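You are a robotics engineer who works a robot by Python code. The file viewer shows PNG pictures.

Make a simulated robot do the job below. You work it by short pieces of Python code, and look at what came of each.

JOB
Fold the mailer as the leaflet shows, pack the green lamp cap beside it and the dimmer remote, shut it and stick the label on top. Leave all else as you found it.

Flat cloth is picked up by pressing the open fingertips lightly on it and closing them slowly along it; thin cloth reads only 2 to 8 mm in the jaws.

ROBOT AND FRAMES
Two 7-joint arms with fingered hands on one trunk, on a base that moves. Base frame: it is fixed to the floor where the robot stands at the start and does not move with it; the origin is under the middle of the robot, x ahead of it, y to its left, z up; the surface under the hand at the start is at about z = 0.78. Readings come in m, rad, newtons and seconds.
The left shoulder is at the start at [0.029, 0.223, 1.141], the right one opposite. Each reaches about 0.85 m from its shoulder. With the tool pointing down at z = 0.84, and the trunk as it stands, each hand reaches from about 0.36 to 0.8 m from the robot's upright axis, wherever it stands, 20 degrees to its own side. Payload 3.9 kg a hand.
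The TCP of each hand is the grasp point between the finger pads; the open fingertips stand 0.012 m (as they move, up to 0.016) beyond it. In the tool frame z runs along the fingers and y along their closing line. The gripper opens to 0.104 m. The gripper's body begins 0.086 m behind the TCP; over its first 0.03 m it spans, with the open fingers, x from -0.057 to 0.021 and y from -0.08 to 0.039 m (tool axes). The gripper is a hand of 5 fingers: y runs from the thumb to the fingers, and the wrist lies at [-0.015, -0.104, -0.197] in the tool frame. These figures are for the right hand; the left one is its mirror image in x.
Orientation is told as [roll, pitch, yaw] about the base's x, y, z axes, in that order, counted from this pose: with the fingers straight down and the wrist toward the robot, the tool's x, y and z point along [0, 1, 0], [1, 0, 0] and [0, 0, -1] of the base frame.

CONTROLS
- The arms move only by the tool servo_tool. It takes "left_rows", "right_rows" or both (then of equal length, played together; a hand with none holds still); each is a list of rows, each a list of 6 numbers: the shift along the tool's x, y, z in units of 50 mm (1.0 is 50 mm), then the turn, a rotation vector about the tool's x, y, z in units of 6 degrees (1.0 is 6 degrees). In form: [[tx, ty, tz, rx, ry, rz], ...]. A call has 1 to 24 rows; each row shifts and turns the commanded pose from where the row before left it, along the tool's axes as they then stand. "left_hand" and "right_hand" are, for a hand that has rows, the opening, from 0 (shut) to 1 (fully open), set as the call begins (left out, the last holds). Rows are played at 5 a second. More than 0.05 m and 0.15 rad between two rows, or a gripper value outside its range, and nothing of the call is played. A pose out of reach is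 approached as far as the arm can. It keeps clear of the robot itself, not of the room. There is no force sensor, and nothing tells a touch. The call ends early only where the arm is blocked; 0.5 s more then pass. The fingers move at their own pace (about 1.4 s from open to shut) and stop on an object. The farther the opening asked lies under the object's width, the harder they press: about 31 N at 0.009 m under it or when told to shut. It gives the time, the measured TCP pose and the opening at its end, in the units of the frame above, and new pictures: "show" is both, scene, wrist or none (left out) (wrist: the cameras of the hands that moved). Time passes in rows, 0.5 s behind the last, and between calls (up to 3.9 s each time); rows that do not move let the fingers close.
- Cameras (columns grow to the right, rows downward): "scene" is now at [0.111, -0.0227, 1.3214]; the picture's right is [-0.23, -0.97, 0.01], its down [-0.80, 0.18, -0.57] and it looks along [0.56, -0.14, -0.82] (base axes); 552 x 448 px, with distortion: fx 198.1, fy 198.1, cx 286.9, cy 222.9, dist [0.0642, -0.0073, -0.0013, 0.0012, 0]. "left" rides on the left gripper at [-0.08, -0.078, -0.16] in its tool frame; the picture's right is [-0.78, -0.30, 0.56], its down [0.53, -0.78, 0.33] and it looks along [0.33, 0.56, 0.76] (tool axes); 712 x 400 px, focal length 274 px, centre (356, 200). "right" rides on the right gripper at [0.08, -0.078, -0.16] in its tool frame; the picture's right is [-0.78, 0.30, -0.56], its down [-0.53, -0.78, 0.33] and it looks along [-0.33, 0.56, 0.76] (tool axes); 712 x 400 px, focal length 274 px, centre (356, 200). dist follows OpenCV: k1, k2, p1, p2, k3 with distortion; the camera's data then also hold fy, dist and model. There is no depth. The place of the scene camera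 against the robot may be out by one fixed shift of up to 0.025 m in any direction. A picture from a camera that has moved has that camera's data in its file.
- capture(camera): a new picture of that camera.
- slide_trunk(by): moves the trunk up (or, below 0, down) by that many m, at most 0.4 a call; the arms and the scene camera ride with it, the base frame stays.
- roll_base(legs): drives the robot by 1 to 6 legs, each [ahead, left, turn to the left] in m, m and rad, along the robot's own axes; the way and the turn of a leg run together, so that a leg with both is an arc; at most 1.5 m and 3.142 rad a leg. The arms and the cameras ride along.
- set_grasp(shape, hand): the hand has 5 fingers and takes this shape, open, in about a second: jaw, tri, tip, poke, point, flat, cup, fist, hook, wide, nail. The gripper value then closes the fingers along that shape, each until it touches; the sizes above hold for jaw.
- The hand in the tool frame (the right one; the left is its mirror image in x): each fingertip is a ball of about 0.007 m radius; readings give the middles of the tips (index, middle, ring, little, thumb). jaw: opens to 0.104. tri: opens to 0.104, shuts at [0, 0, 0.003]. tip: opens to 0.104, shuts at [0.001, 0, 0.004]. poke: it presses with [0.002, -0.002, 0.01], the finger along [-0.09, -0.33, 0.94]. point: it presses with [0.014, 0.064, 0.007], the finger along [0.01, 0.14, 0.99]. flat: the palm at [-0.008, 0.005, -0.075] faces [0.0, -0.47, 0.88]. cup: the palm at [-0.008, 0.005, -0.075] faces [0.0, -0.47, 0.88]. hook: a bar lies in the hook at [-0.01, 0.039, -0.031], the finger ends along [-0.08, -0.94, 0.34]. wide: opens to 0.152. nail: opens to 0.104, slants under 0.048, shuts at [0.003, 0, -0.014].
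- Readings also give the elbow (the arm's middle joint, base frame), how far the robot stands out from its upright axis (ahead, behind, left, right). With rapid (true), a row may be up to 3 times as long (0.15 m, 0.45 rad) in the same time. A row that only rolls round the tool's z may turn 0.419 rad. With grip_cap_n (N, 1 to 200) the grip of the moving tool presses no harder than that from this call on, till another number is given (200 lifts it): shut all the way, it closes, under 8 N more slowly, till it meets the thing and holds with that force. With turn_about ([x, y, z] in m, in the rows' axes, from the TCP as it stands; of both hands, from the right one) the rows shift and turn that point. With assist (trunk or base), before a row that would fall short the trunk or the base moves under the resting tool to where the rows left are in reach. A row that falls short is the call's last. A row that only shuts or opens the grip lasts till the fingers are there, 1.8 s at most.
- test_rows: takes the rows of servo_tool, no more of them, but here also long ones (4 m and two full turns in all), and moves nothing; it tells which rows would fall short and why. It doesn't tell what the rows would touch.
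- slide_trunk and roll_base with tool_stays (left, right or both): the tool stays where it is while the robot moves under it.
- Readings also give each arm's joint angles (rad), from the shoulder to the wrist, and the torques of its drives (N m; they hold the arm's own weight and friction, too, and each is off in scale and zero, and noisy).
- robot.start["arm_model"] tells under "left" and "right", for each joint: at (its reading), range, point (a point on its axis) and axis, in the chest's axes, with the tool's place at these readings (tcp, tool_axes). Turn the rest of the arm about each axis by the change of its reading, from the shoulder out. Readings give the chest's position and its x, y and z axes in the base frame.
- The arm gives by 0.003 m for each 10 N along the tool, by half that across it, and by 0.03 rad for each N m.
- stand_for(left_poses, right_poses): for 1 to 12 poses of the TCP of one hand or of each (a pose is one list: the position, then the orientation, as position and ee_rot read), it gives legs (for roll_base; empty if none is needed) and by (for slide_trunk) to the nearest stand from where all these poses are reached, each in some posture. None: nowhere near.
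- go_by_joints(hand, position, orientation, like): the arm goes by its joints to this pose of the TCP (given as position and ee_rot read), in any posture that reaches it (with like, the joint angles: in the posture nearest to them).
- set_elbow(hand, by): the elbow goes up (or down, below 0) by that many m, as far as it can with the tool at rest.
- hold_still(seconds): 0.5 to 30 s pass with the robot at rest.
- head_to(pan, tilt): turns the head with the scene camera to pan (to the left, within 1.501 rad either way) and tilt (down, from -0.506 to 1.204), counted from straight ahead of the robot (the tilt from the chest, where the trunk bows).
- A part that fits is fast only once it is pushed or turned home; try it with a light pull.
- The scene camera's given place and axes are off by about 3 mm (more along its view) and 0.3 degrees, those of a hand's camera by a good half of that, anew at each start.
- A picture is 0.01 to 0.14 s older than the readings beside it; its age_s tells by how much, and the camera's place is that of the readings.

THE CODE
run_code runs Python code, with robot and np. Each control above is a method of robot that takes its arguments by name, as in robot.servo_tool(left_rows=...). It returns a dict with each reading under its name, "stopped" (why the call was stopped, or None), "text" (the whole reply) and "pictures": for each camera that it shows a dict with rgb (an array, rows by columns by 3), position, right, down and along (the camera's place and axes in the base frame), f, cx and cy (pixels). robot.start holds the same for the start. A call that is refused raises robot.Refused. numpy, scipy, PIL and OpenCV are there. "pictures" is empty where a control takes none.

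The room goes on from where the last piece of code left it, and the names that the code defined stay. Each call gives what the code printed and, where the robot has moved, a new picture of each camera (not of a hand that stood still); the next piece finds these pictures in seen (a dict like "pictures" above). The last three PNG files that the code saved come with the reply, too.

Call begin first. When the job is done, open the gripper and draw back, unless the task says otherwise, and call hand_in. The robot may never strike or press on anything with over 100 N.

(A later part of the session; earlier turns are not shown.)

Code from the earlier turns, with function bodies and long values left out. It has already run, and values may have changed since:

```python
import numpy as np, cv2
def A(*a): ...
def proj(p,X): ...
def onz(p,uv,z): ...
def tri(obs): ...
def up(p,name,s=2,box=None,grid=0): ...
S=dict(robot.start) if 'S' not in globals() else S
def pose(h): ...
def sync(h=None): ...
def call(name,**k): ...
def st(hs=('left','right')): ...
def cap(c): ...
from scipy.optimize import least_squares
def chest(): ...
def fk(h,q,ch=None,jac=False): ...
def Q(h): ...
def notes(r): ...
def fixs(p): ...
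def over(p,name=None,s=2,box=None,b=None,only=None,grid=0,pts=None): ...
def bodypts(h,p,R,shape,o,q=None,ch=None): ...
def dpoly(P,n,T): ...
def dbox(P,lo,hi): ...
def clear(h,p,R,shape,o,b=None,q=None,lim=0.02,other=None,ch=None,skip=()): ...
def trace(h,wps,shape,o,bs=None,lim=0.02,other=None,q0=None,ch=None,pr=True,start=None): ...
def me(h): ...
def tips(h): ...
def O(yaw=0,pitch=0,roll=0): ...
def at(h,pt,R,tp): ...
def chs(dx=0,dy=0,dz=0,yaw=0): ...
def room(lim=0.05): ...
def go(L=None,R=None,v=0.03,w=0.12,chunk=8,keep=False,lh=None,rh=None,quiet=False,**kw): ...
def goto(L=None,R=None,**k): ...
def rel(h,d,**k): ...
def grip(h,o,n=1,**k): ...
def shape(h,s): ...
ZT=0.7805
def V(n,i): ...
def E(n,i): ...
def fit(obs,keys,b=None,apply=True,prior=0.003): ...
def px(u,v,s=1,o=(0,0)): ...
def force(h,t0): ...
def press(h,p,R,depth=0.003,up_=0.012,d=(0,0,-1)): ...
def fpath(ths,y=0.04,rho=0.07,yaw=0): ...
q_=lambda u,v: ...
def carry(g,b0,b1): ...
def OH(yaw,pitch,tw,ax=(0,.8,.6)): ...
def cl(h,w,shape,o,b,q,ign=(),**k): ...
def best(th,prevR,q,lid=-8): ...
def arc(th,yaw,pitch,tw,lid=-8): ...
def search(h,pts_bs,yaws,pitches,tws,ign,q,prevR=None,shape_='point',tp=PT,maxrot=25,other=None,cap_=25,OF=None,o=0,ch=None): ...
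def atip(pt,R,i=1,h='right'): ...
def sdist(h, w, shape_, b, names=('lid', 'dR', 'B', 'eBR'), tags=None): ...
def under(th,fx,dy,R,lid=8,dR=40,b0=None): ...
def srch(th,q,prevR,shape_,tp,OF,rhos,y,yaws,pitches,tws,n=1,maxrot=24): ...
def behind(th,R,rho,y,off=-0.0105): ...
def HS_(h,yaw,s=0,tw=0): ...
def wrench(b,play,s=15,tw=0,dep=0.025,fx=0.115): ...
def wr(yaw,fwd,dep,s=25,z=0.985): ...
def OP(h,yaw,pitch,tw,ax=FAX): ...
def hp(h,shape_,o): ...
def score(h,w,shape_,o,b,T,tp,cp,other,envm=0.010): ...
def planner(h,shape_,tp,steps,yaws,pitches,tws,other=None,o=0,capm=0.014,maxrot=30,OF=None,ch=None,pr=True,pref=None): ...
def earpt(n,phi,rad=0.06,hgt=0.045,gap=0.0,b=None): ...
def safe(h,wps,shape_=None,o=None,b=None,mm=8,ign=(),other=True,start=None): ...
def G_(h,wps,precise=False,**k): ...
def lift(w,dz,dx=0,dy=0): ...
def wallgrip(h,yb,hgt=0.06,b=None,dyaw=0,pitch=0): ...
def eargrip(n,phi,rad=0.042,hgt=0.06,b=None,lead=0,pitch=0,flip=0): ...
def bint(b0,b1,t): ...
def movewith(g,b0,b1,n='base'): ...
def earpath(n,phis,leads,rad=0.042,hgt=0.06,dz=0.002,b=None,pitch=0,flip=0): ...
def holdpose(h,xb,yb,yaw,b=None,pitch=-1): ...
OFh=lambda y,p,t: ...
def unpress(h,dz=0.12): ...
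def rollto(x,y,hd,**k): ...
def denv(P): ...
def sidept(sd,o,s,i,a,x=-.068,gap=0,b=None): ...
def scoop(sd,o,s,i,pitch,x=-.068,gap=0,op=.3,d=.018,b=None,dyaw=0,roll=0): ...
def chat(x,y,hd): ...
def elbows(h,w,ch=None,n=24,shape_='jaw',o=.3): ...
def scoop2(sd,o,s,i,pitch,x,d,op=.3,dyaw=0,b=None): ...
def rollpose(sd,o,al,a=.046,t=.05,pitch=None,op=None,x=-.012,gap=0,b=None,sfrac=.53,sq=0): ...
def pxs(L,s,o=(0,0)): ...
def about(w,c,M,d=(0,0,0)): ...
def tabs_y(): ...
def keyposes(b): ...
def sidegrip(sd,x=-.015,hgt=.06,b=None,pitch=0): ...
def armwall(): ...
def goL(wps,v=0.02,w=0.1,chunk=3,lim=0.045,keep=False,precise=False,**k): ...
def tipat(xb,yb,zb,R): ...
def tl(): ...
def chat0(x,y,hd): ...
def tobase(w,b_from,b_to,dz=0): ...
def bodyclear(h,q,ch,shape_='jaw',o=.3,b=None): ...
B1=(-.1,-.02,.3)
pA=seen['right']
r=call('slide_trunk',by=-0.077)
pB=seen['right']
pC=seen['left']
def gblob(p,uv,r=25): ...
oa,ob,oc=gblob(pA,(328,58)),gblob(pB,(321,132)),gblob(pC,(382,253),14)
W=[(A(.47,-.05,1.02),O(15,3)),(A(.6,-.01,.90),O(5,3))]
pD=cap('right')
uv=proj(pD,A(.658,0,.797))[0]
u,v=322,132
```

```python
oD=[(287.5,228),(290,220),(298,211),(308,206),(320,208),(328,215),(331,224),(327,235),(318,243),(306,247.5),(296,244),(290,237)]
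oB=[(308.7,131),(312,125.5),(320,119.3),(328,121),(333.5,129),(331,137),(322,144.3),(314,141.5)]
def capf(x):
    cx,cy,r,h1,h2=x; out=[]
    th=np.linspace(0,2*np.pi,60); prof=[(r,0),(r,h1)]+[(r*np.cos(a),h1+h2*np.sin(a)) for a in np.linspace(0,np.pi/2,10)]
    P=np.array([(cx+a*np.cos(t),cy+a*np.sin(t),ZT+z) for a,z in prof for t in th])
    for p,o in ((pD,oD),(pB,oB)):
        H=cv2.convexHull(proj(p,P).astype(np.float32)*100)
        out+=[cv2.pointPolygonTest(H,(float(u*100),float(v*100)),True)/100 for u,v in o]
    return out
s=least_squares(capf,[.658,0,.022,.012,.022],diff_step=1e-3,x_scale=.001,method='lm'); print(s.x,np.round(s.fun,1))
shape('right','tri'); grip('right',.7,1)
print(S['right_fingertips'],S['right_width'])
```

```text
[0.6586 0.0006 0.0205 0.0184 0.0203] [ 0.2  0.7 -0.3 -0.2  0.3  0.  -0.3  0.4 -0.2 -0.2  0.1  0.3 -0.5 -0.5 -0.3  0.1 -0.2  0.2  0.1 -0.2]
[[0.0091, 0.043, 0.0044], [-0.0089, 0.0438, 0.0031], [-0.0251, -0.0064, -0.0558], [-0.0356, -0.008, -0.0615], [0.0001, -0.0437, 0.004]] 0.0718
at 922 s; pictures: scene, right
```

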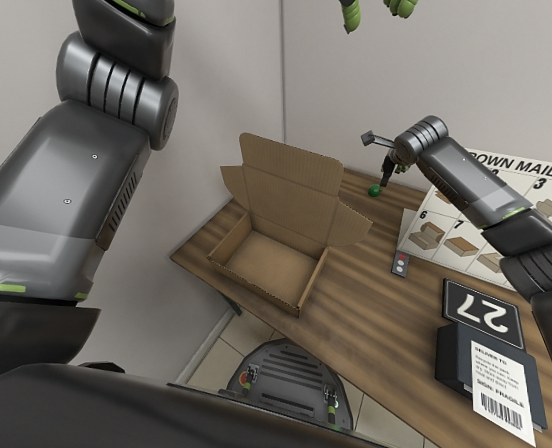

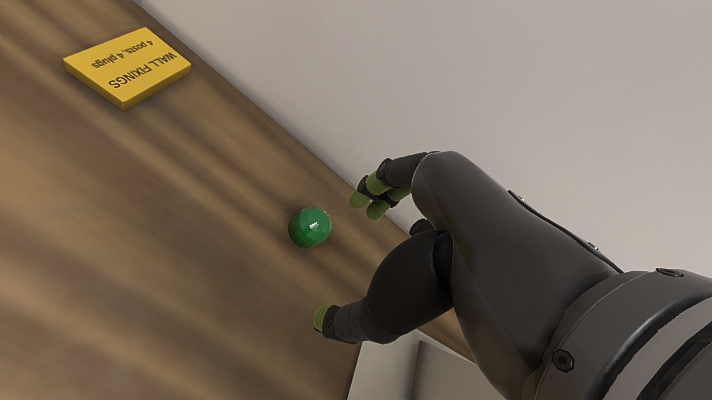

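```python
gc=(A(.6586,.0006,.798),O(3,0))
W=[lift(gc,.06),gc]
trace('right',W,'tri',.7,other=me('left'),lim=.04)
goto(R=[W[0]],chunk=4)
goto(R=[gc],v=.012,chunk=3)
st('right'); print(tips('right'))
p=cap('right'); up(p,'a.png',4,(280,150,460,380))
```

```text
0 [0.659 0.001 0.858] e 0.000 m 0.67 [ 1.3  0.3 -1.   0.8  0.6 -1.1  0.7] {'wallB:fing': 30}
1 [0.659 0.001 0.798] e 0.000 m 0.59 [ 1.2  0.2 -1.1  0.6  0.6 -1.   0.7] {'wallB:fing': 30, 'table:fing': 7, 'table:thumb': 8, 'leaflet:fore': 36}
right at [0.6559 0.0023 0.8606] err [-2.7  1.7  2.6] [-0.1  0.1 -0. ] w 0.072 elb [ 0.31 -0.2   1.05] {'right:leaflet': 50}
right at [0.6572 0.0006 0.7959] err [-1.4 -0.  -2.1] [-0.1 -0.  -0. ] w 0.072 elb [ 0.3  -0.19  1.03] {'right:leaflet': 38}
right p [0.6601 0.0004 0.7981] rpy [-0.1  0.   3. ] w 0.072 tri q [ 1.24  0.22 -1.03  0.63  0.58 -0.98  0.71] elb [ 0.299 -0.182  1.027]
t 926.5 base [-0.1015, -0.0155, 0.305] chest [-0.1064, -0.0199, 1.144]
[[ 0.7026  0.0117  0.7937]
 [ 0.7043 -0.0062  0.795 ]
 [ 0.655  -0.0249  0.854 ]
 [ 0.654  -0.0354  0.8597]
 [ 0.6165 -0.0018  0.7941]]
at 926 s; pictures: scene, right, a.png
```

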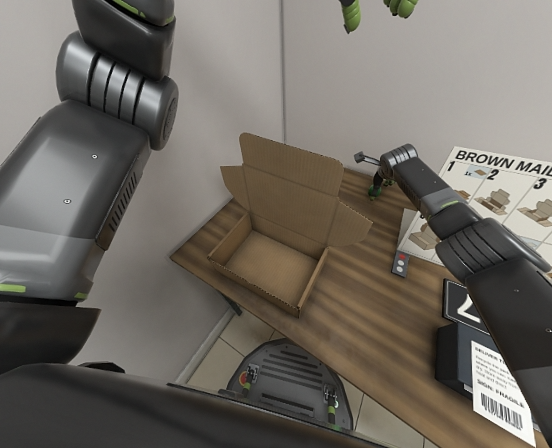

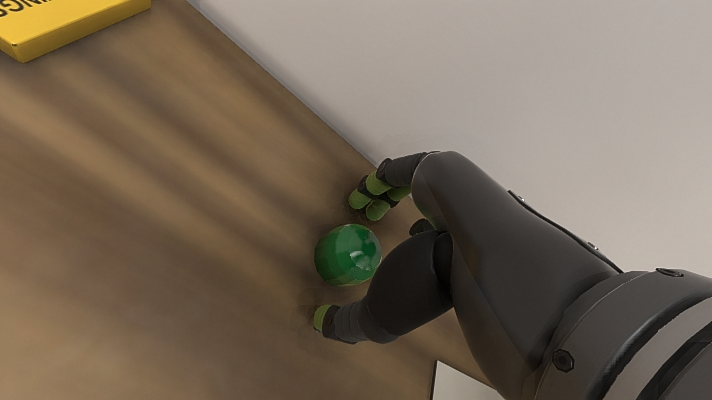

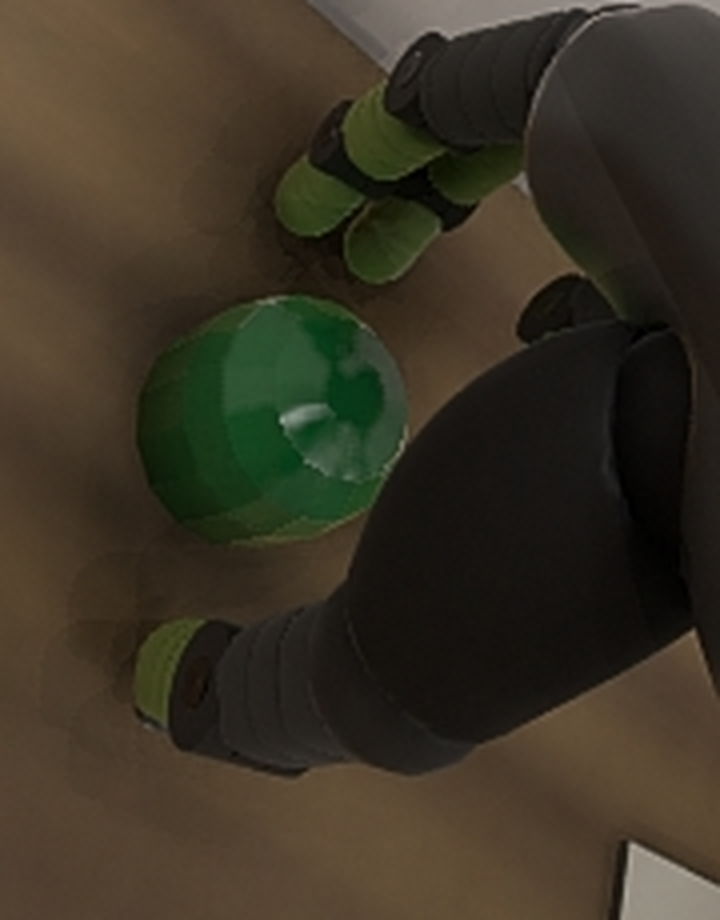

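```python
go(R=[(A(.6586,.0008,.796),O(3,0))],v=.004)
grip('right',0,2,grip_cap_n=9)
print(S['right_width'],tips('right'))
rel('right',(0,0,.04),v=.008)
print(S['right_width'])
p=cap('right'); up(p,'a.png',4,(280,150,460,380))
```

```text
right at [0.6585 0.0009 0.7971] err [-0.1  0.1  1.1] [-0.1 -0.1 -0. ] w 0.072 elb [ 0.3  -0.19  1.03] {'right:leaflet': 38}
0.0338 [[ 0.6812  0.0102  0.7929]
 [ 0.6833 -0.0064  0.7937]
 [ 0.6523 -0.0247  0.8555]
 [ 0.6521 -0.0357  0.8615]
 [ 0.6323  0.0003  0.7939]]
right at [0.6587 0.0005 0.8396] err [ 0.3 -0.6  2.6] [0. 0. 0.] w 0.0322 elb [ 0.31 -0.19  1.04] {'right:leaflet': 45}
0.0322
at 931 s; pictures: scene, right, a.png
```

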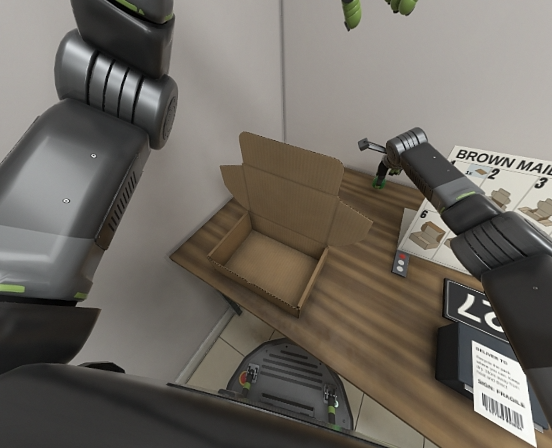

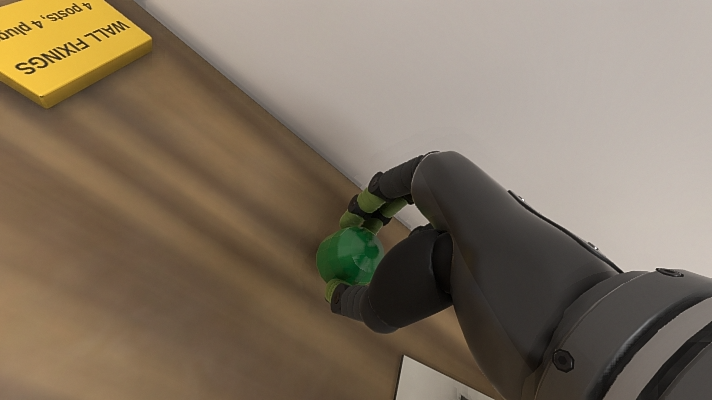

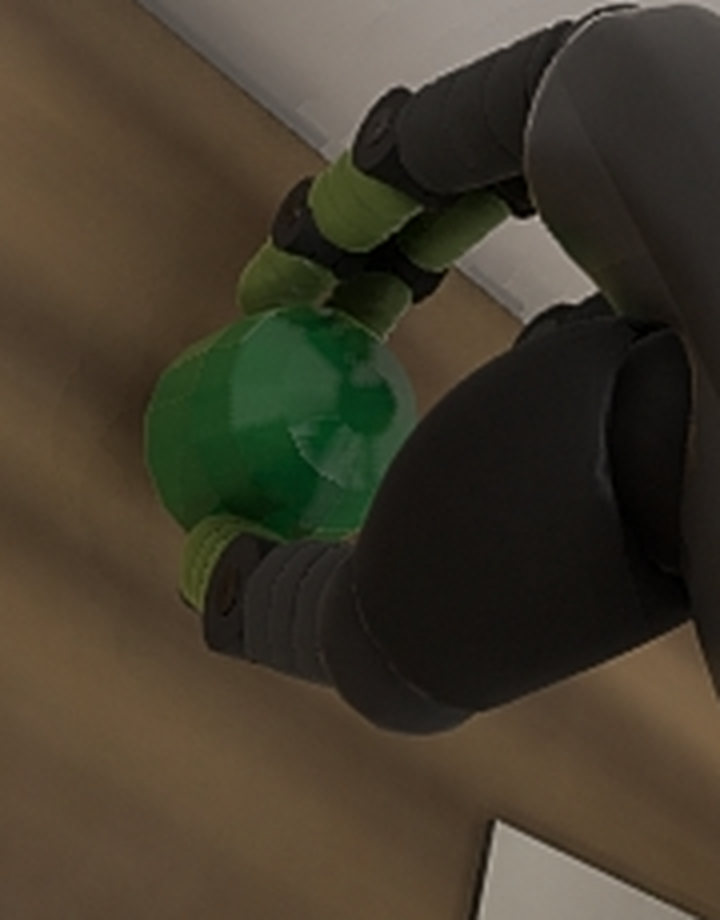

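```python
W=[(A(.6,-.01,.88),O(5,0)),(A(.47,-.06,.93),O(20,0)),(A(.38,-.14,.95),O(35,0))]
trace('right',W,'tri',.33,other=me('left'),lim=.04)
safe('right',W,mm=15)
go(R=W,v=.02,chunk=5)
st('right')
B1=tuple(S['robot x, y, heading']); chB1=chest()
def chrel(b):  # chest at stand b, trunk as now
    return tobase(chest(),tuple(S['robot x, y, heading']),b)
for B2 in [(-.25,-.05,.3),(-.28,-.05,.2),(-.22,-.03,.3)]:
    ch=chrel(B2); s0=tobase(pose('right'),B1,B2); print(B2,s0[0])
    lw=fk('left',Q('left'),ch); oth=bodypts('left',lw[0],lw[1],'jaw',.35,Q('left'),ch)
    Wp=[(A(.19,-.03,.94),O(50,0)),(A(.19,.2,.94),O(55,0)),(A(.21,.21,.87),O(55,0)),(A(.21,.21,.80),O(55,0))]
    q=trace('right',Wp,'tri',.33,other=oth,ch=ch,start=s0,lim=.03)
    Wr=[Wp[2],Wp[1],Wp[0],(A(.3,-.14,.93),O(80,0)),(A(.385,-.138,.86),O(92,0)),(A(.385,-.138,.795),O(92,0))]
    trace('right',Wr,'tri',.5,other=oth,ch=ch,start=Wp[-1],q0=q,lim=.03)
```

```text
0 [ 0.6  -0.01  0.88] e 0.000 m 0.69 [ 1.2  0.5 -1.   1.2  0.6 -1.3  0.9] {}
1 [ 0.47 -0.06  0.93] e 0.000 m 0.55 [ 1.1  0.8 -1.   1.9  0.8 -1.5  0.8] {'leaflet:palm': 24, 'leaflet:curl': 23}
2 [ 0.38 -0.14  0.95] e 0.000 m 0.25 [ 1.   1.3 -0.8  2.3  1.1 -1.3  0.6] {'leaflet:curl': 27}
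NEAR {'right:leaflet': 21}
right p [ 0.5037 -0.0493  0.9146] rpy [ 0.1 -0.1 16.4] w 0.0312 tri q [ 1.14  0.74 -0.98  1.77  0.76 -1.44  0.85] elb [ 0.276 -0.356  1.032]
t 933.8 base [-0.1015, -0.0155, 0.305] chest [-0.1075, -0.0224, 1.1446]
Traceback (most recent call last):
  File "code221", line 4, in <module>
    go(R=W,v=.02,chunk=5)
    ~~^^^^^^^^^^^^^^^^^^^
RuntimeError: move cut short at row 10 of 19
at 934 s; pictures: scene, right
```

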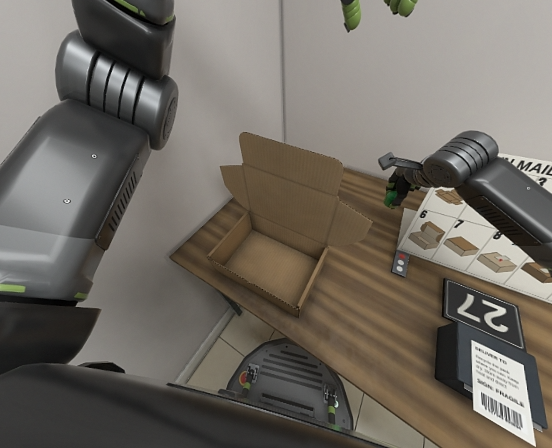

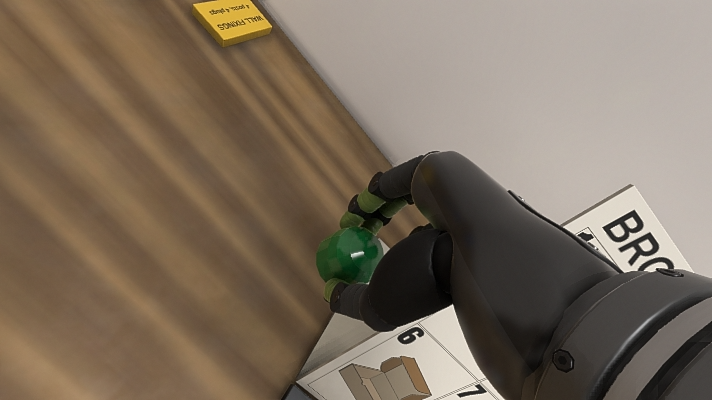

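```python
W=[(A(.44,-.06,.93),O(22,0)),(A(.38,-.14,.95),O(35,0))]
safe('right',W,mm=15)
go(R=W,v=.02,chunk=5)
st('right')
B1=tuple(S['robot x, y, heading']); chB1=chest()
def chrel(b):  # chest at stand b, trunk as now
    return tobase(chest(),tuple(S['robot x, y, heading']),b)
for B2 in [(-.25,-.05,.3),(-.22,-.03,.3)]:
    ch=chrel(B2); s0=tobase(pose('right'),B1,B2); print(B2,s0[0])
    lw=fk('left',Q('left'),ch); oth=bodypts('left',lw[0],lw[1],'jaw',.35,Q('left'),ch)
    Wp=[(A(.19,-.03,.94),O(50,0)),(A(.19,.2,.94),O(55,0)),(A(.21,.21,.87),O(55,0)),(A(.21,.21,.80),O(55,0))]
    q=trace('right',Wp,'tri',.33,other=oth,ch=ch,start=s0,lim=.03)
    Wr=[Wp[2],Wp[1],Wp[0],(A(.3,-.14,.93),O(80,0)),(A(.385,-.138,.86),O(92,0)),(A(.385,-.138,.795),O(92,0))]
    trace('right',Wr,'tri',.5,other=oth,ch=ch,start=Wp[-1],q0=q,lim=.03)
```

```text
right at [ 0.378  -0.1401  0.9492] err [-2.  -0.1 -0.8] [ 0.4 -0.1 -0. ] w 0.0312 elb [ 0.18 -0.48  1.08] 
right p [ 0.378  -0.1401  0.9492] rpy [ 0.3 -0.3 35. ] w 0.0312 tri q [ 1.    1.25 -0.83  2.27  1.12 -1.26  0.65] elb [ 0.185 -0.484  1.083]
t 936.7 base [-0.1015, -0.0155, 0.305] chest [-0.1085, -0.0228, 1.143]
(-0.25, -0.05, 0.3) [ 0.2289 -0.177   0.9492]
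0 [ 0.19 -0.03  0.94] e 0.000 m 0.25 [ 1.1  0.8 -1.   2.2  1.  -1.4  0.7] {}
1 [0.19 0.2  0.94] e 0.000 m 0.34 [ 1.3  0.1 -1.2  1.6  0.8 -1.4  0.7] {}
2 [0.21 0.21 0.87] e 0.000 m 0.49 [ 1.2  0.1 -1.2  1.5  0.7 -1.3  0.6] {'lid:palm': 28, 'lid:curl': 23}
3 [0.21 0.21 0.8 ] e 0.000 m 0.49 [ 1.1  0.1 -1.3  1.4  0.7 -1.1  0.6] {'B:curl': 18, 'lid:palm': 21, 'lid:curl': 20, 'base:fing': 6, 'base:thumb': 7, 'B:palm': 21, 'table:fing': 9, 'table:thumb': 10}
0 [0.21 0.21 0.87] e 0.000 m 0.49 [ 1.2  0.1 -1.2  1.5  0.7 -1.3  0.6] {'base:fing': 23, 'base:thumb': 24, 'B:palm': 26, 'B:curl': 19, 'lid:palm': 22, 'lid:curl': 20, 'table:fing': 26, 'table:thumb': 27}
1 [0.19 0.2  0.94] e 0.000 m 0.50 [ 1.3  0.1 -1.2  1.6  0.8 -1.4  0.7] {}
2 [ 0.19 -0.03  0.94] e 0.000 m 0.31 [ 1.1  0.8 -1.   2.2  1.  -1.4  0.7] {}
3 [ 0.3  -0.14  0.93] e 0.000 m 0.35 [ 1.1  1.  -0.9  1.7  1.6 -1.3 -0.5] {}
4 [ 0.385 -0.138  0.86 ] e 0.000 m 0.63 [ 1.2  0.7 -0.9  1.1  1.7 -1.4 -1.1] {}
5 [ 0.385 -0.138  0.795] e 0.000 m 0.65 [ 1.1  0.6 -0.9  1.   1.7 -1.3 -1.2] {'table:fing': 4, 'table:thumb': 5, 'leaflet:curl': 19}
(-0.22, -0.03, 0.3) [ 0.2589 -0.157   0.9492]
0 [ 0.19 -0.03  0.94] e 0.000 m 0.18 [ 1.1  0.9 -1.   2.3  1.  -1.5  0.7] {}
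1 [0.19 0.2  0.94] e 0.000 m 0.21 [ 1.3  0.1 -1.2  1.7  0.8 -1.5  0.7] {}
2 [0.21 0.21 0.87] e 0.000 m 0.55 [ 1.2  0.1 -1.2  1.6  0.7 -1.3  0.7] {'lid:palm': 28, 'lid:curl': 23}
3 [0.21 0.21 0.8 ] e 0.000 m 0.55 [ 1.1  0.2 -1.3  1.6  0.6 -1.2  0.7] {'B:curl': 18, 'lid:palm': 21, 'lid:curl': 20, 'base:fing': 6, 'base:thumb': 7, 'B:palm': 21, 'table:fing': 9, 'table:thumb': 10}
0 [0.21 0.21 0.87] e 0.000 m 0.55 [ 1.2  0.1 -1.2  1.6  0.7 -1.3  0.7] {'base:fing': 23, 'base:thumb': 24, 'B:palm': 26, 'B:curl': 19, 'lid:palm': 22, 'lid:curl': 20, 'table:fing': 26, 'table:thumb': 27}
1 [0.19 0.2  0.94] e 0.000 m 0.53 [ 1.3  0.1 -1.2  1.7  0.8 -1.5  0.7] {}
2 [ 0.19 -0.03  0.94] e 0.000 m 0.18 [ 1.1  0.9 -1.   2.3  1.  -1.5  0.7] {}
3 [ 0.3  -0.14  0.93] e 0.000 m 0.22 [ 1.1  1.1 -0.9  1.8  1.7 -1.2 -0.5] {}
4 [ 0.385 -0.138  0.86 ] e 0.000 m 0.66 [ 1.1  0.8 -0.9  1.2  1.7 -1.3 -1.1] {}
5 [ 0.385 -0.138  0.795] e 0.000 m 0.68 [ 1.   0.8 -0.9  1.2  1.7 -1.3 -1.2] {'table:fing': 4, 'table:thumb': 5, 'leaflet:curl': 19}
at 937 s; pictures: scene, right
```

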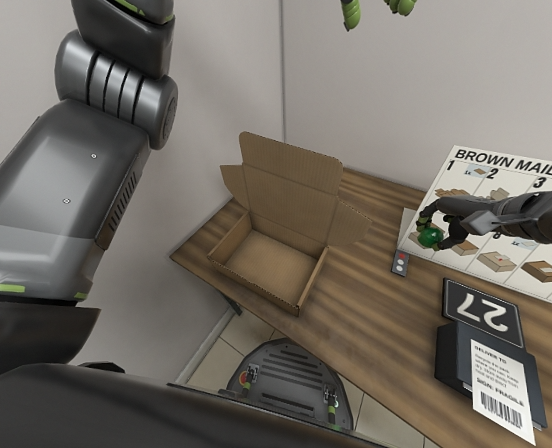

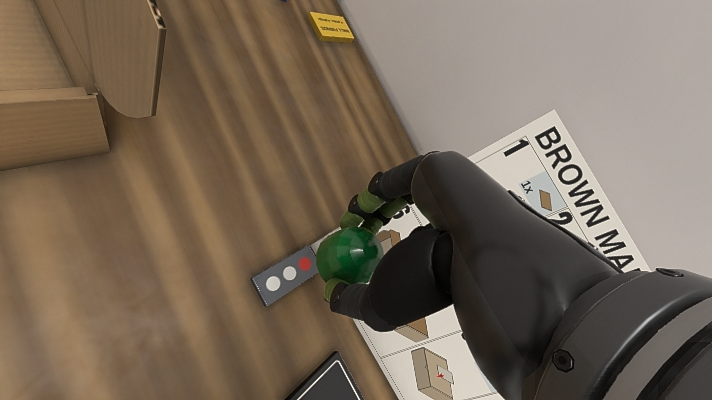

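```python
pE=seen['right']
rollto(-.25,-.05,.3); sync(); st()
Wp=[(A(.19,-.03,.94),O(50,0)),(A(.19,.2,.94),O(55,0))]
safe('right',Wp,mm=15); go(R=Wp,v=.025,chunk=6)
p=cap('right'); over(p,'a.png',1.5)
```

```text
[] [-0.2484, -0.0488, 0.301]
left p [0.1589 0.0438 1.2951] rpy [ -0.1  -8.1 -48.1] w 0.0353 jaw q [ 1.83  0.14 -0.6   1.45  1.47 -1.81  0.2 ] elb [0.006 0.294 1.22 ]
right p [ 0.2283 -0.1746  0.9495] rpy [ 0.3 -0.1 34.6] w 0.0312 tri q [ 1.    1.25 -0.83  2.26  1.13 -1.26  0.65] elb [ 0.034 -0.52   1.081]
t 938.8 base [-0.2484, -0.0488, 0.301] chest [-0.257, -0.056, 1.143]
right at [0.1873 0.2007 0.9385] err [-2.7  0.7 -1.5] [-0.3  0.1  0. ] w 0.0328 elb [ 0.15 -0.18  1.03]
at 945 s; pictures: scene, right, left, a.png
```

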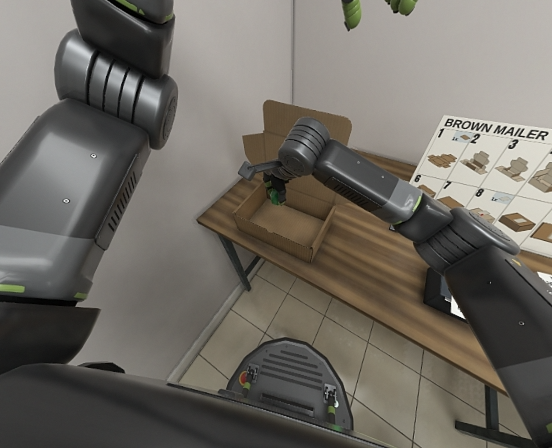

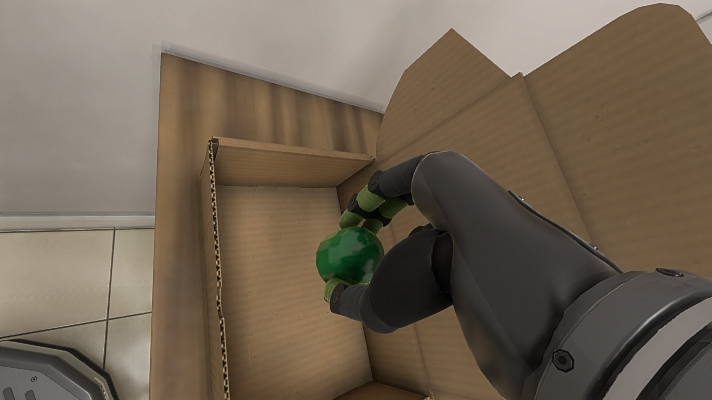

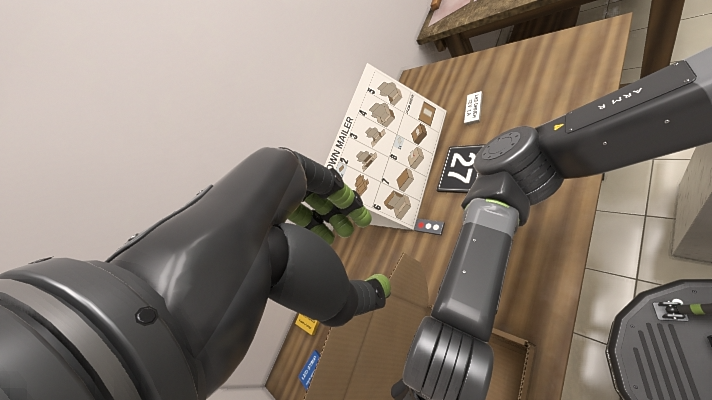

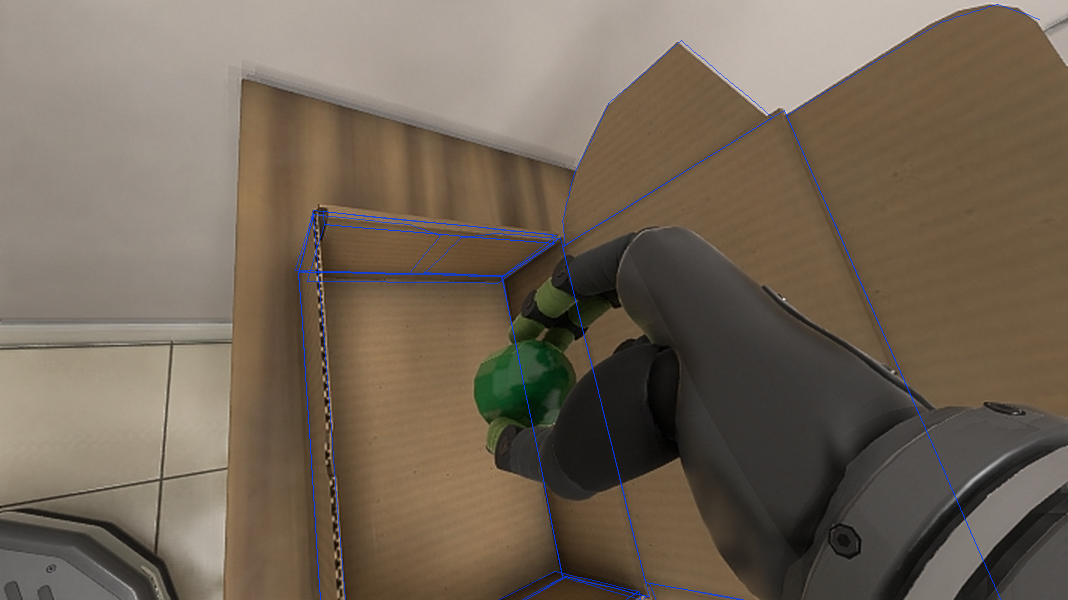

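```python
Wd=[(A(.212,.228,.87),O(55,0)),(A(.212,.228,.812),O(55,0))]
safe('right',Wd,mm=10); goto(R=Wd,v=.015,chunk=5)
t0=np.array(S['right_joint torques'])
goto(R=[(A(.212,.228,.7988),O(55,0))],v=.003)
print(force('right',t0), pose('right')[0])
grip('right',.56,3)
p=cap('right'); up(p,'a.png',4,(280,150,460,380))
```

```text
right at [0.215  0.2283 0.813 ] err [3.  0.3 1. ] [ 0.4 -0.1  0. ] w 0.0341 elb [ 0.12 -0.17  0.98] 
right at [0.2125 0.2297 0.801 ] err [0.5 1.7 2.2] [0.4 0.2 0. ] w 0.0341 elb [ 0.12 -0.17  0.99] 
[-0.2762  0.6472  3.4221] [0.2128 0.2272 0.7998]
at 952 s; pictures: scene, right, a.png
```

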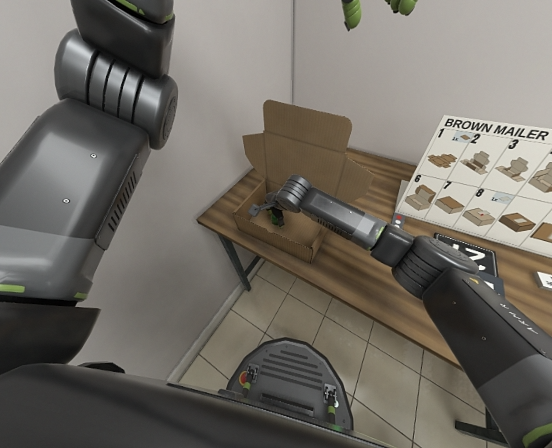

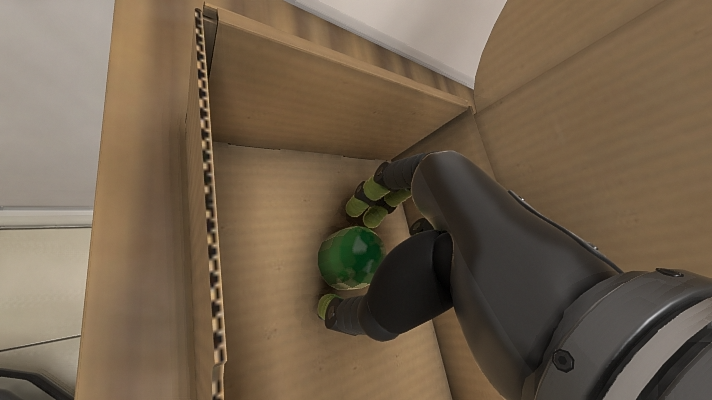

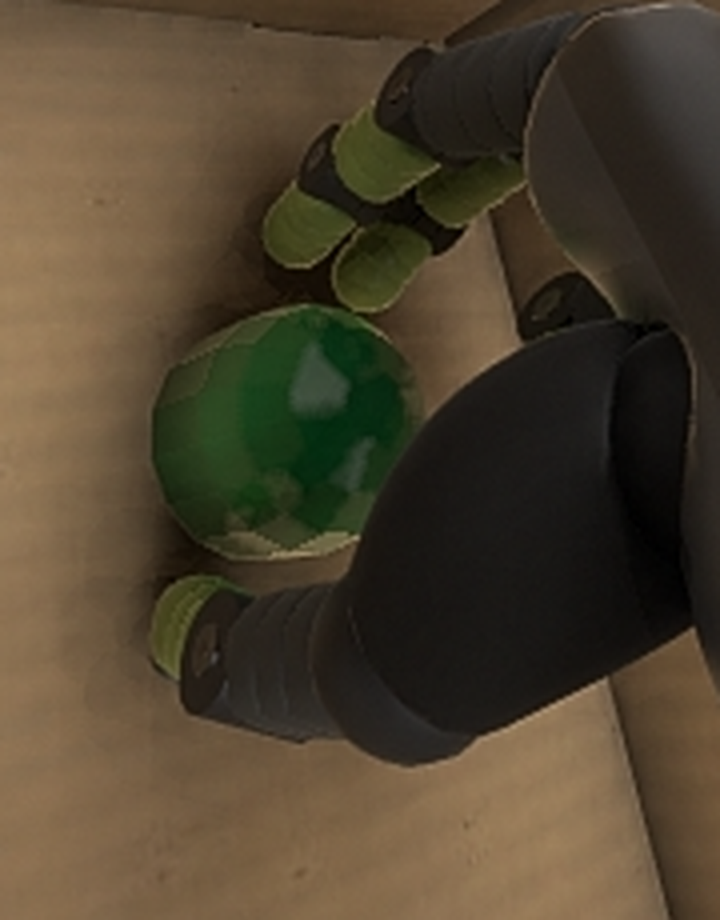

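```python
Wr=[(A(.212,.227,.87),O(55,0)),(A(.19,.2,.94),O(55,0))]
safe('right',Wr,mm=3,ign=('base','table')); go(R=Wr,v=.02,chunk=6)
p=cap('right'); over(p,'b.png',1)
Wr=[(A(.19,-.03,.94),O(55,0)),(A(.29,-.14,.93),O(80,0)),(A(.375,-.138,.86),O(92,0))]
safe('right',Wr,mm=15); goto(R=Wr,v=.03,chunk=6)
pF=cap('right'); uv=proj(pF,A(.388,-.138,.79))[0]; u,v=map(int,uv); print(uv)
up(pF,'a.png',5,(u-90,v-70,u+90,v+70),grid=20)
```

```text
right at [0.1923 0.1991 0.9404] err [ 2.3 -0.9  0.4] [-0.3  0.3  0. ] w 0.0582 elb [ 0.15 -0.18  1.04] 
right at [ 0.3754 -0.1369  0.859 ] err [ 0.4  1.1 -1. ] [0.3 0.  0.1] w 0.0582 elb [ 0.13 -0.39  1.03] 
[319.731  272.9162]
at 961 s; pictures: scene, right, b.png, a.png
```

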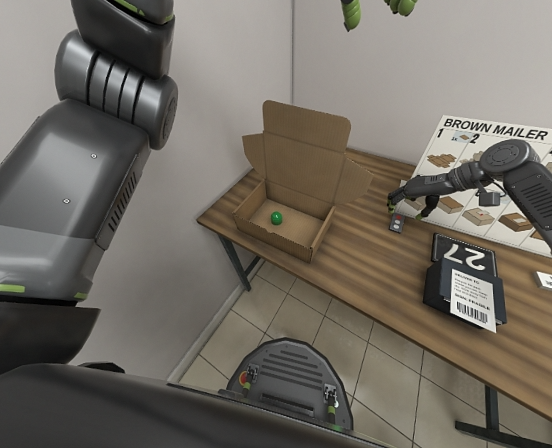

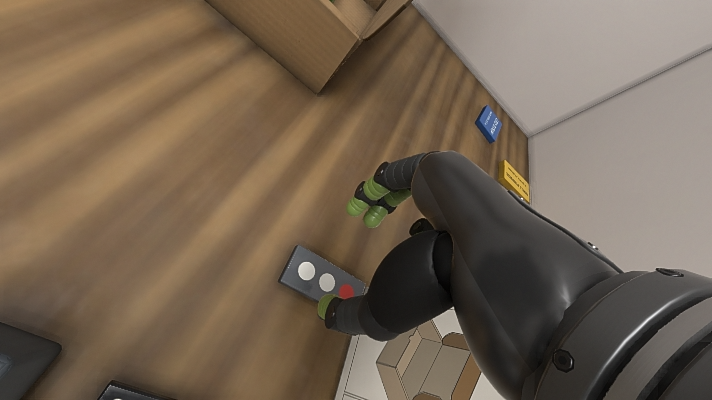

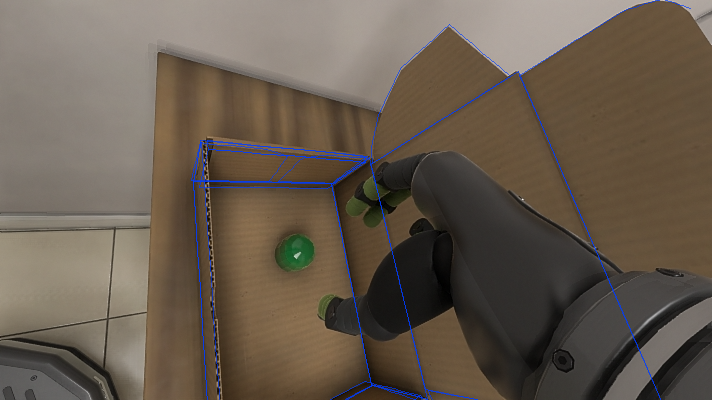

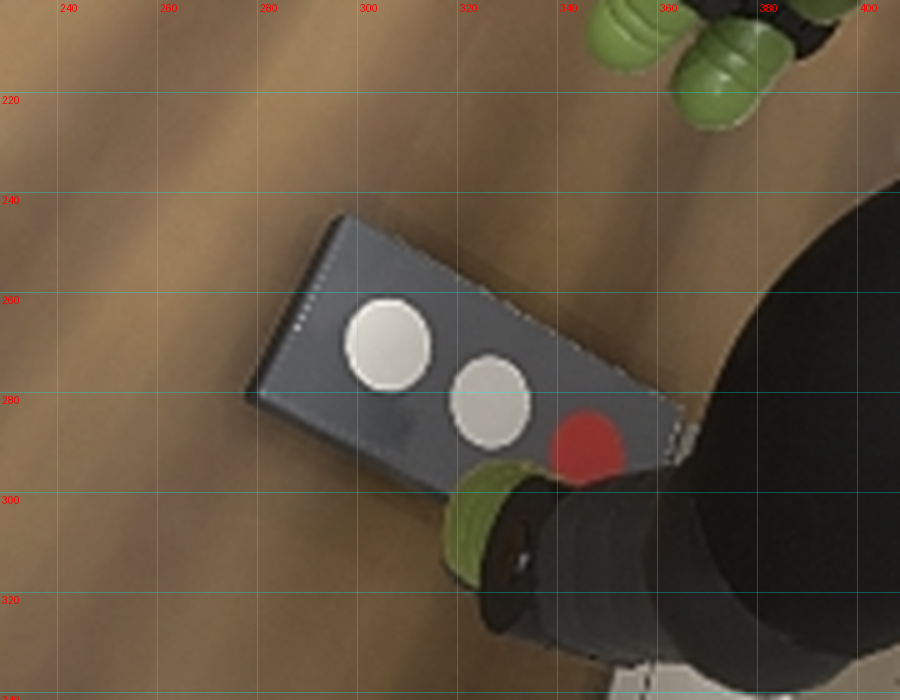

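```python
up(pE,'b.png',8,(230,225,340,325),grid=10)
up(pB,'c.png',8,(205,235,305,325),grid=10)
for z in (.788,.79,.792): print(z,onz(pF,[(297.5,244.5),(280.5,279.5),(365,283),(306,270.5),(326.5,282)],z).round(4).tolist())
print(onz(pF,[(277.5,281),(294.5,246)],ZT))
```

```text
0.788 [[0.358, -0.1252, 0.788], [0.3589, -0.159, 0.788], [0.4377, -0.1227, 0.788], [0.3758, -0.1417, 0.788], [0.3985, -0.1414, 0.788]]
0.79 [[0.3575, -0.126, 0.79], [0.3584, -0.1596, 0.79], [0.4365, -0.1235, 0.79], [0.3752, -0.1424, 0.79], [0.3976, -0.142, 0.79]]
0.792 [[0.357, -0.1269, 0.792], [0.3579, -0.1601, 0.792], [0.4353, -0.1243, 0.792], [0.3745, -0.1431, 0.792], [0.3967, -0.1427, 0.792]]
[[ 0.3592 -0.1594  0.7805]
 [ 0.3581 -0.125   0.7805]]
at 961 s; pictures: b.png, c.png
```

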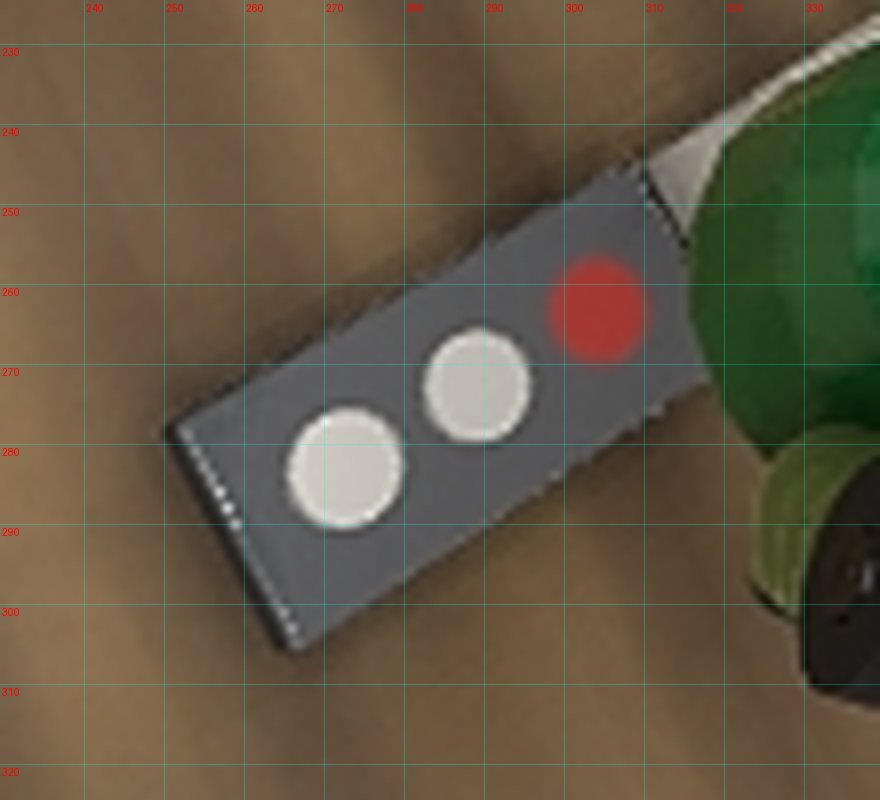

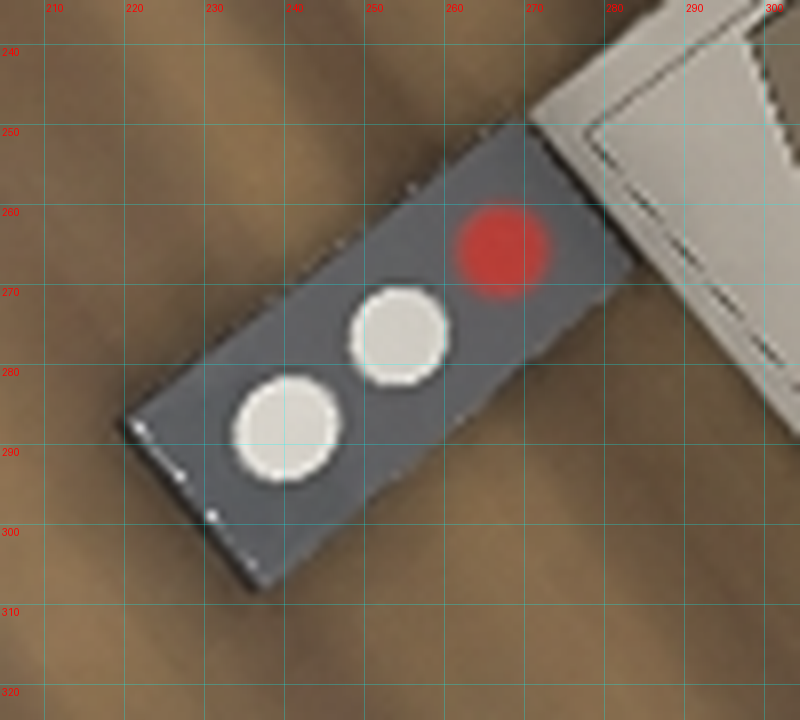

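```python
gr=(A(.387,-.1413,.7922),O(91.8,0))
grip('right',.47,2)
trace('right',[lift(gr,.02),gr],'tri',.47,lim=.03)
goto(R=[lift(gr,.015)],v=.015)
t0=np.array(S['right_joint torques'])
goto(R=[gr],v=.004)
print(force('right',t0),tips('right'),S['right_width'])
p=cap('right'); up(p,'a.png',4,(260,150,460,380))
```

```text
0 [ 0.387 -0.141  0.812] e 0.000 m 0.65 [ 1.1  0.7 -0.9  1.   1.6 -1.3 -1.2] {'table:fing': 21, 'table:thumb': 22, 'leaflet:curl': 26}
1 [ 0.387 -0.141  0.792] e 0.000 m 0.71 [ 1.1  0.6 -0.9  0.9  1.6 -1.3 -1.2] {'table:fing': 1, 'table:thumb': 2, 'leaflet:curl': 16}
right at [ 0.3878 -0.1435  0.8072] err [ 0.8 -2.2  0. ] [-0.2 -0.2  0.3] w 0.0483 elb [ 0.12 -0.37  1.01] {'right:leaflet': 23}
right at [ 0.3873 -0.1406  0.7934] err [0.3 0.7 1.2] [ 0.4  0.3 -0.3] w 0.0483 elb [ 0.12 -0.36  1.01] {'right:leaflet': 16}
[-0.131   0.9204 -0.1902] [[ 0.3766 -0.1104  0.7878]
 [ 0.3946 -0.1093  0.7877]
 [ 0.4125 -0.1473  0.8464]
 [ 0.4225 -0.1476  0.8533]
 [ 0.3886 -0.1732  0.7887]] 0.0483
at 966 s; pictures: scene, right, a.png
```

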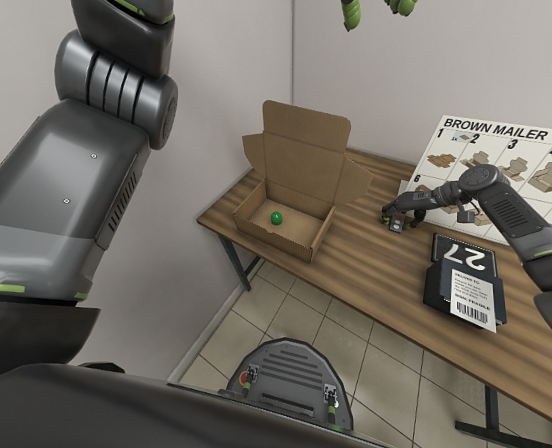

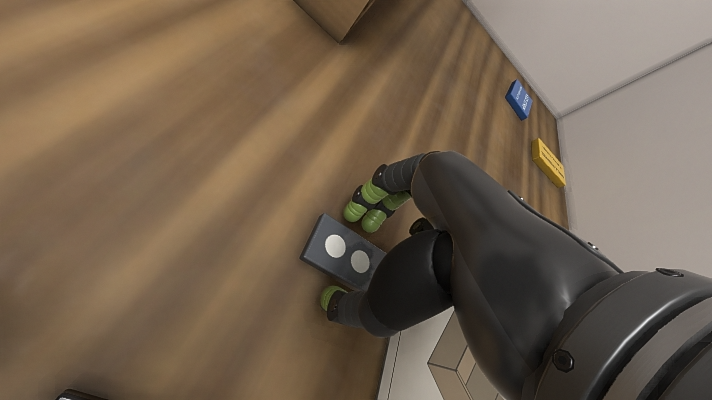

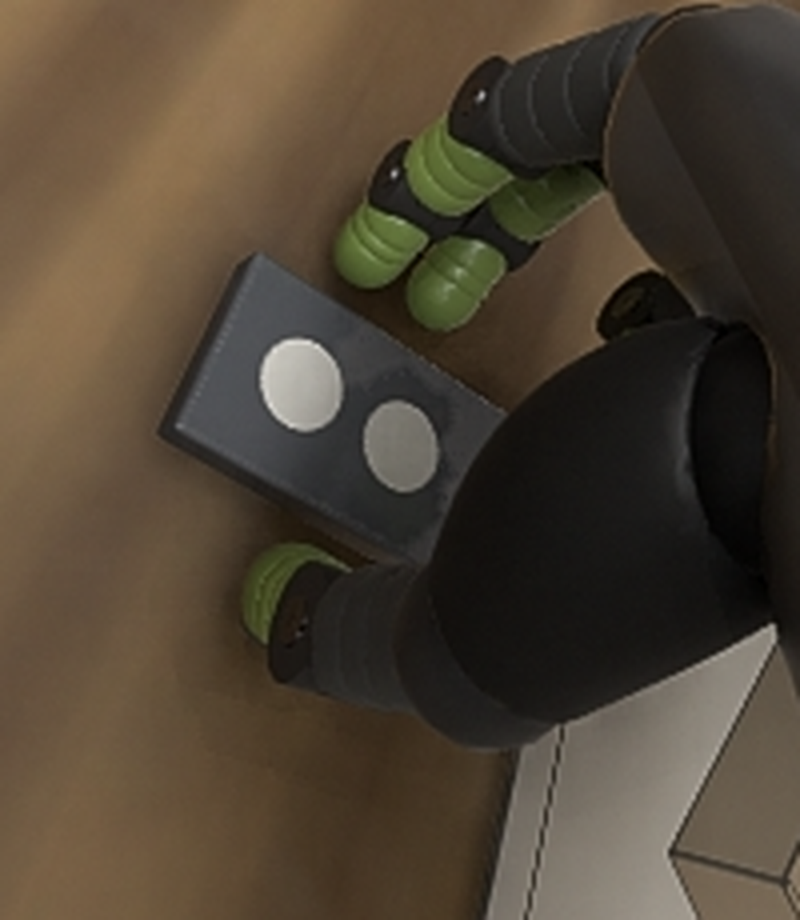

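```python
go(R=[(A(.3885,-.1413,.7915),O(91.8,0))],v=.002)
print(force('right',t0),tips('right')[[0,1,4]])
grip('right',0,2,grip_cap_n=9)
print(S['right_width'],tips('right')[[0,1,4]])
rel('right',(-.03,0,.001),v=.005)
print(S['right_width'],tips('right')[[0,1,4]])
p=cap('right'); up(p,'a.png',4,(260,150,460,380))
rel('right',(0,0,.015),v=.004)
print(S['right_width'],tips('right')[[0,1,4]])
p=cap('right'); up(p,'b.png',4,(260,150,460,380))
```

```text
right at [ 0.3873 -0.1412  0.7926] err [-1.2  0.1  1.1] [0.  0.3 0.2] w 0.049 elb [ 0.13 -0.36  1.01] {'right:leaflet': 16}
[-0.7299 -0.2615  0.7336] [[ 0.3776 -0.1102  0.7889]
 [ 0.3956 -0.1092  0.7887]
 [ 0.3872 -0.1727  0.7902]]
0.0321 [[ 0.3786 -0.1225  0.7874]
 [ 0.3974 -0.1208  0.7874]
 [ 0.3894 -0.1679  0.788 ]]
right at [ 0.3585 -0.1406  0.7915] err [ 0.3  2.8 -0.8] [ 0.3 -0.2 -0. ] w 0.0316 elb [ 0.11 -0.39  1.  ] {'right:leaflet': 40}
0.0316 [[ 0.3496 -0.1198  0.7874]
 [ 0.3674 -0.1183  0.7882]
 [ 0.3601 -0.1654  0.789 ]]
right at [ 0.358  -0.1412  0.8065] err [-0.5 -0.6  0. ] [-0.1  0.1  0. ] w 0.03 elb [ 0.11 -0.39  1.01] {'right:leaflet': 48}
0.03 [[ 0.3485 -0.1201  0.8029]
 [ 0.3669 -0.1189  0.8031]
 [ 0.3593 -0.1663  0.8035]]
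at 971 s; pictures: scene, right, a.png, b.png
```

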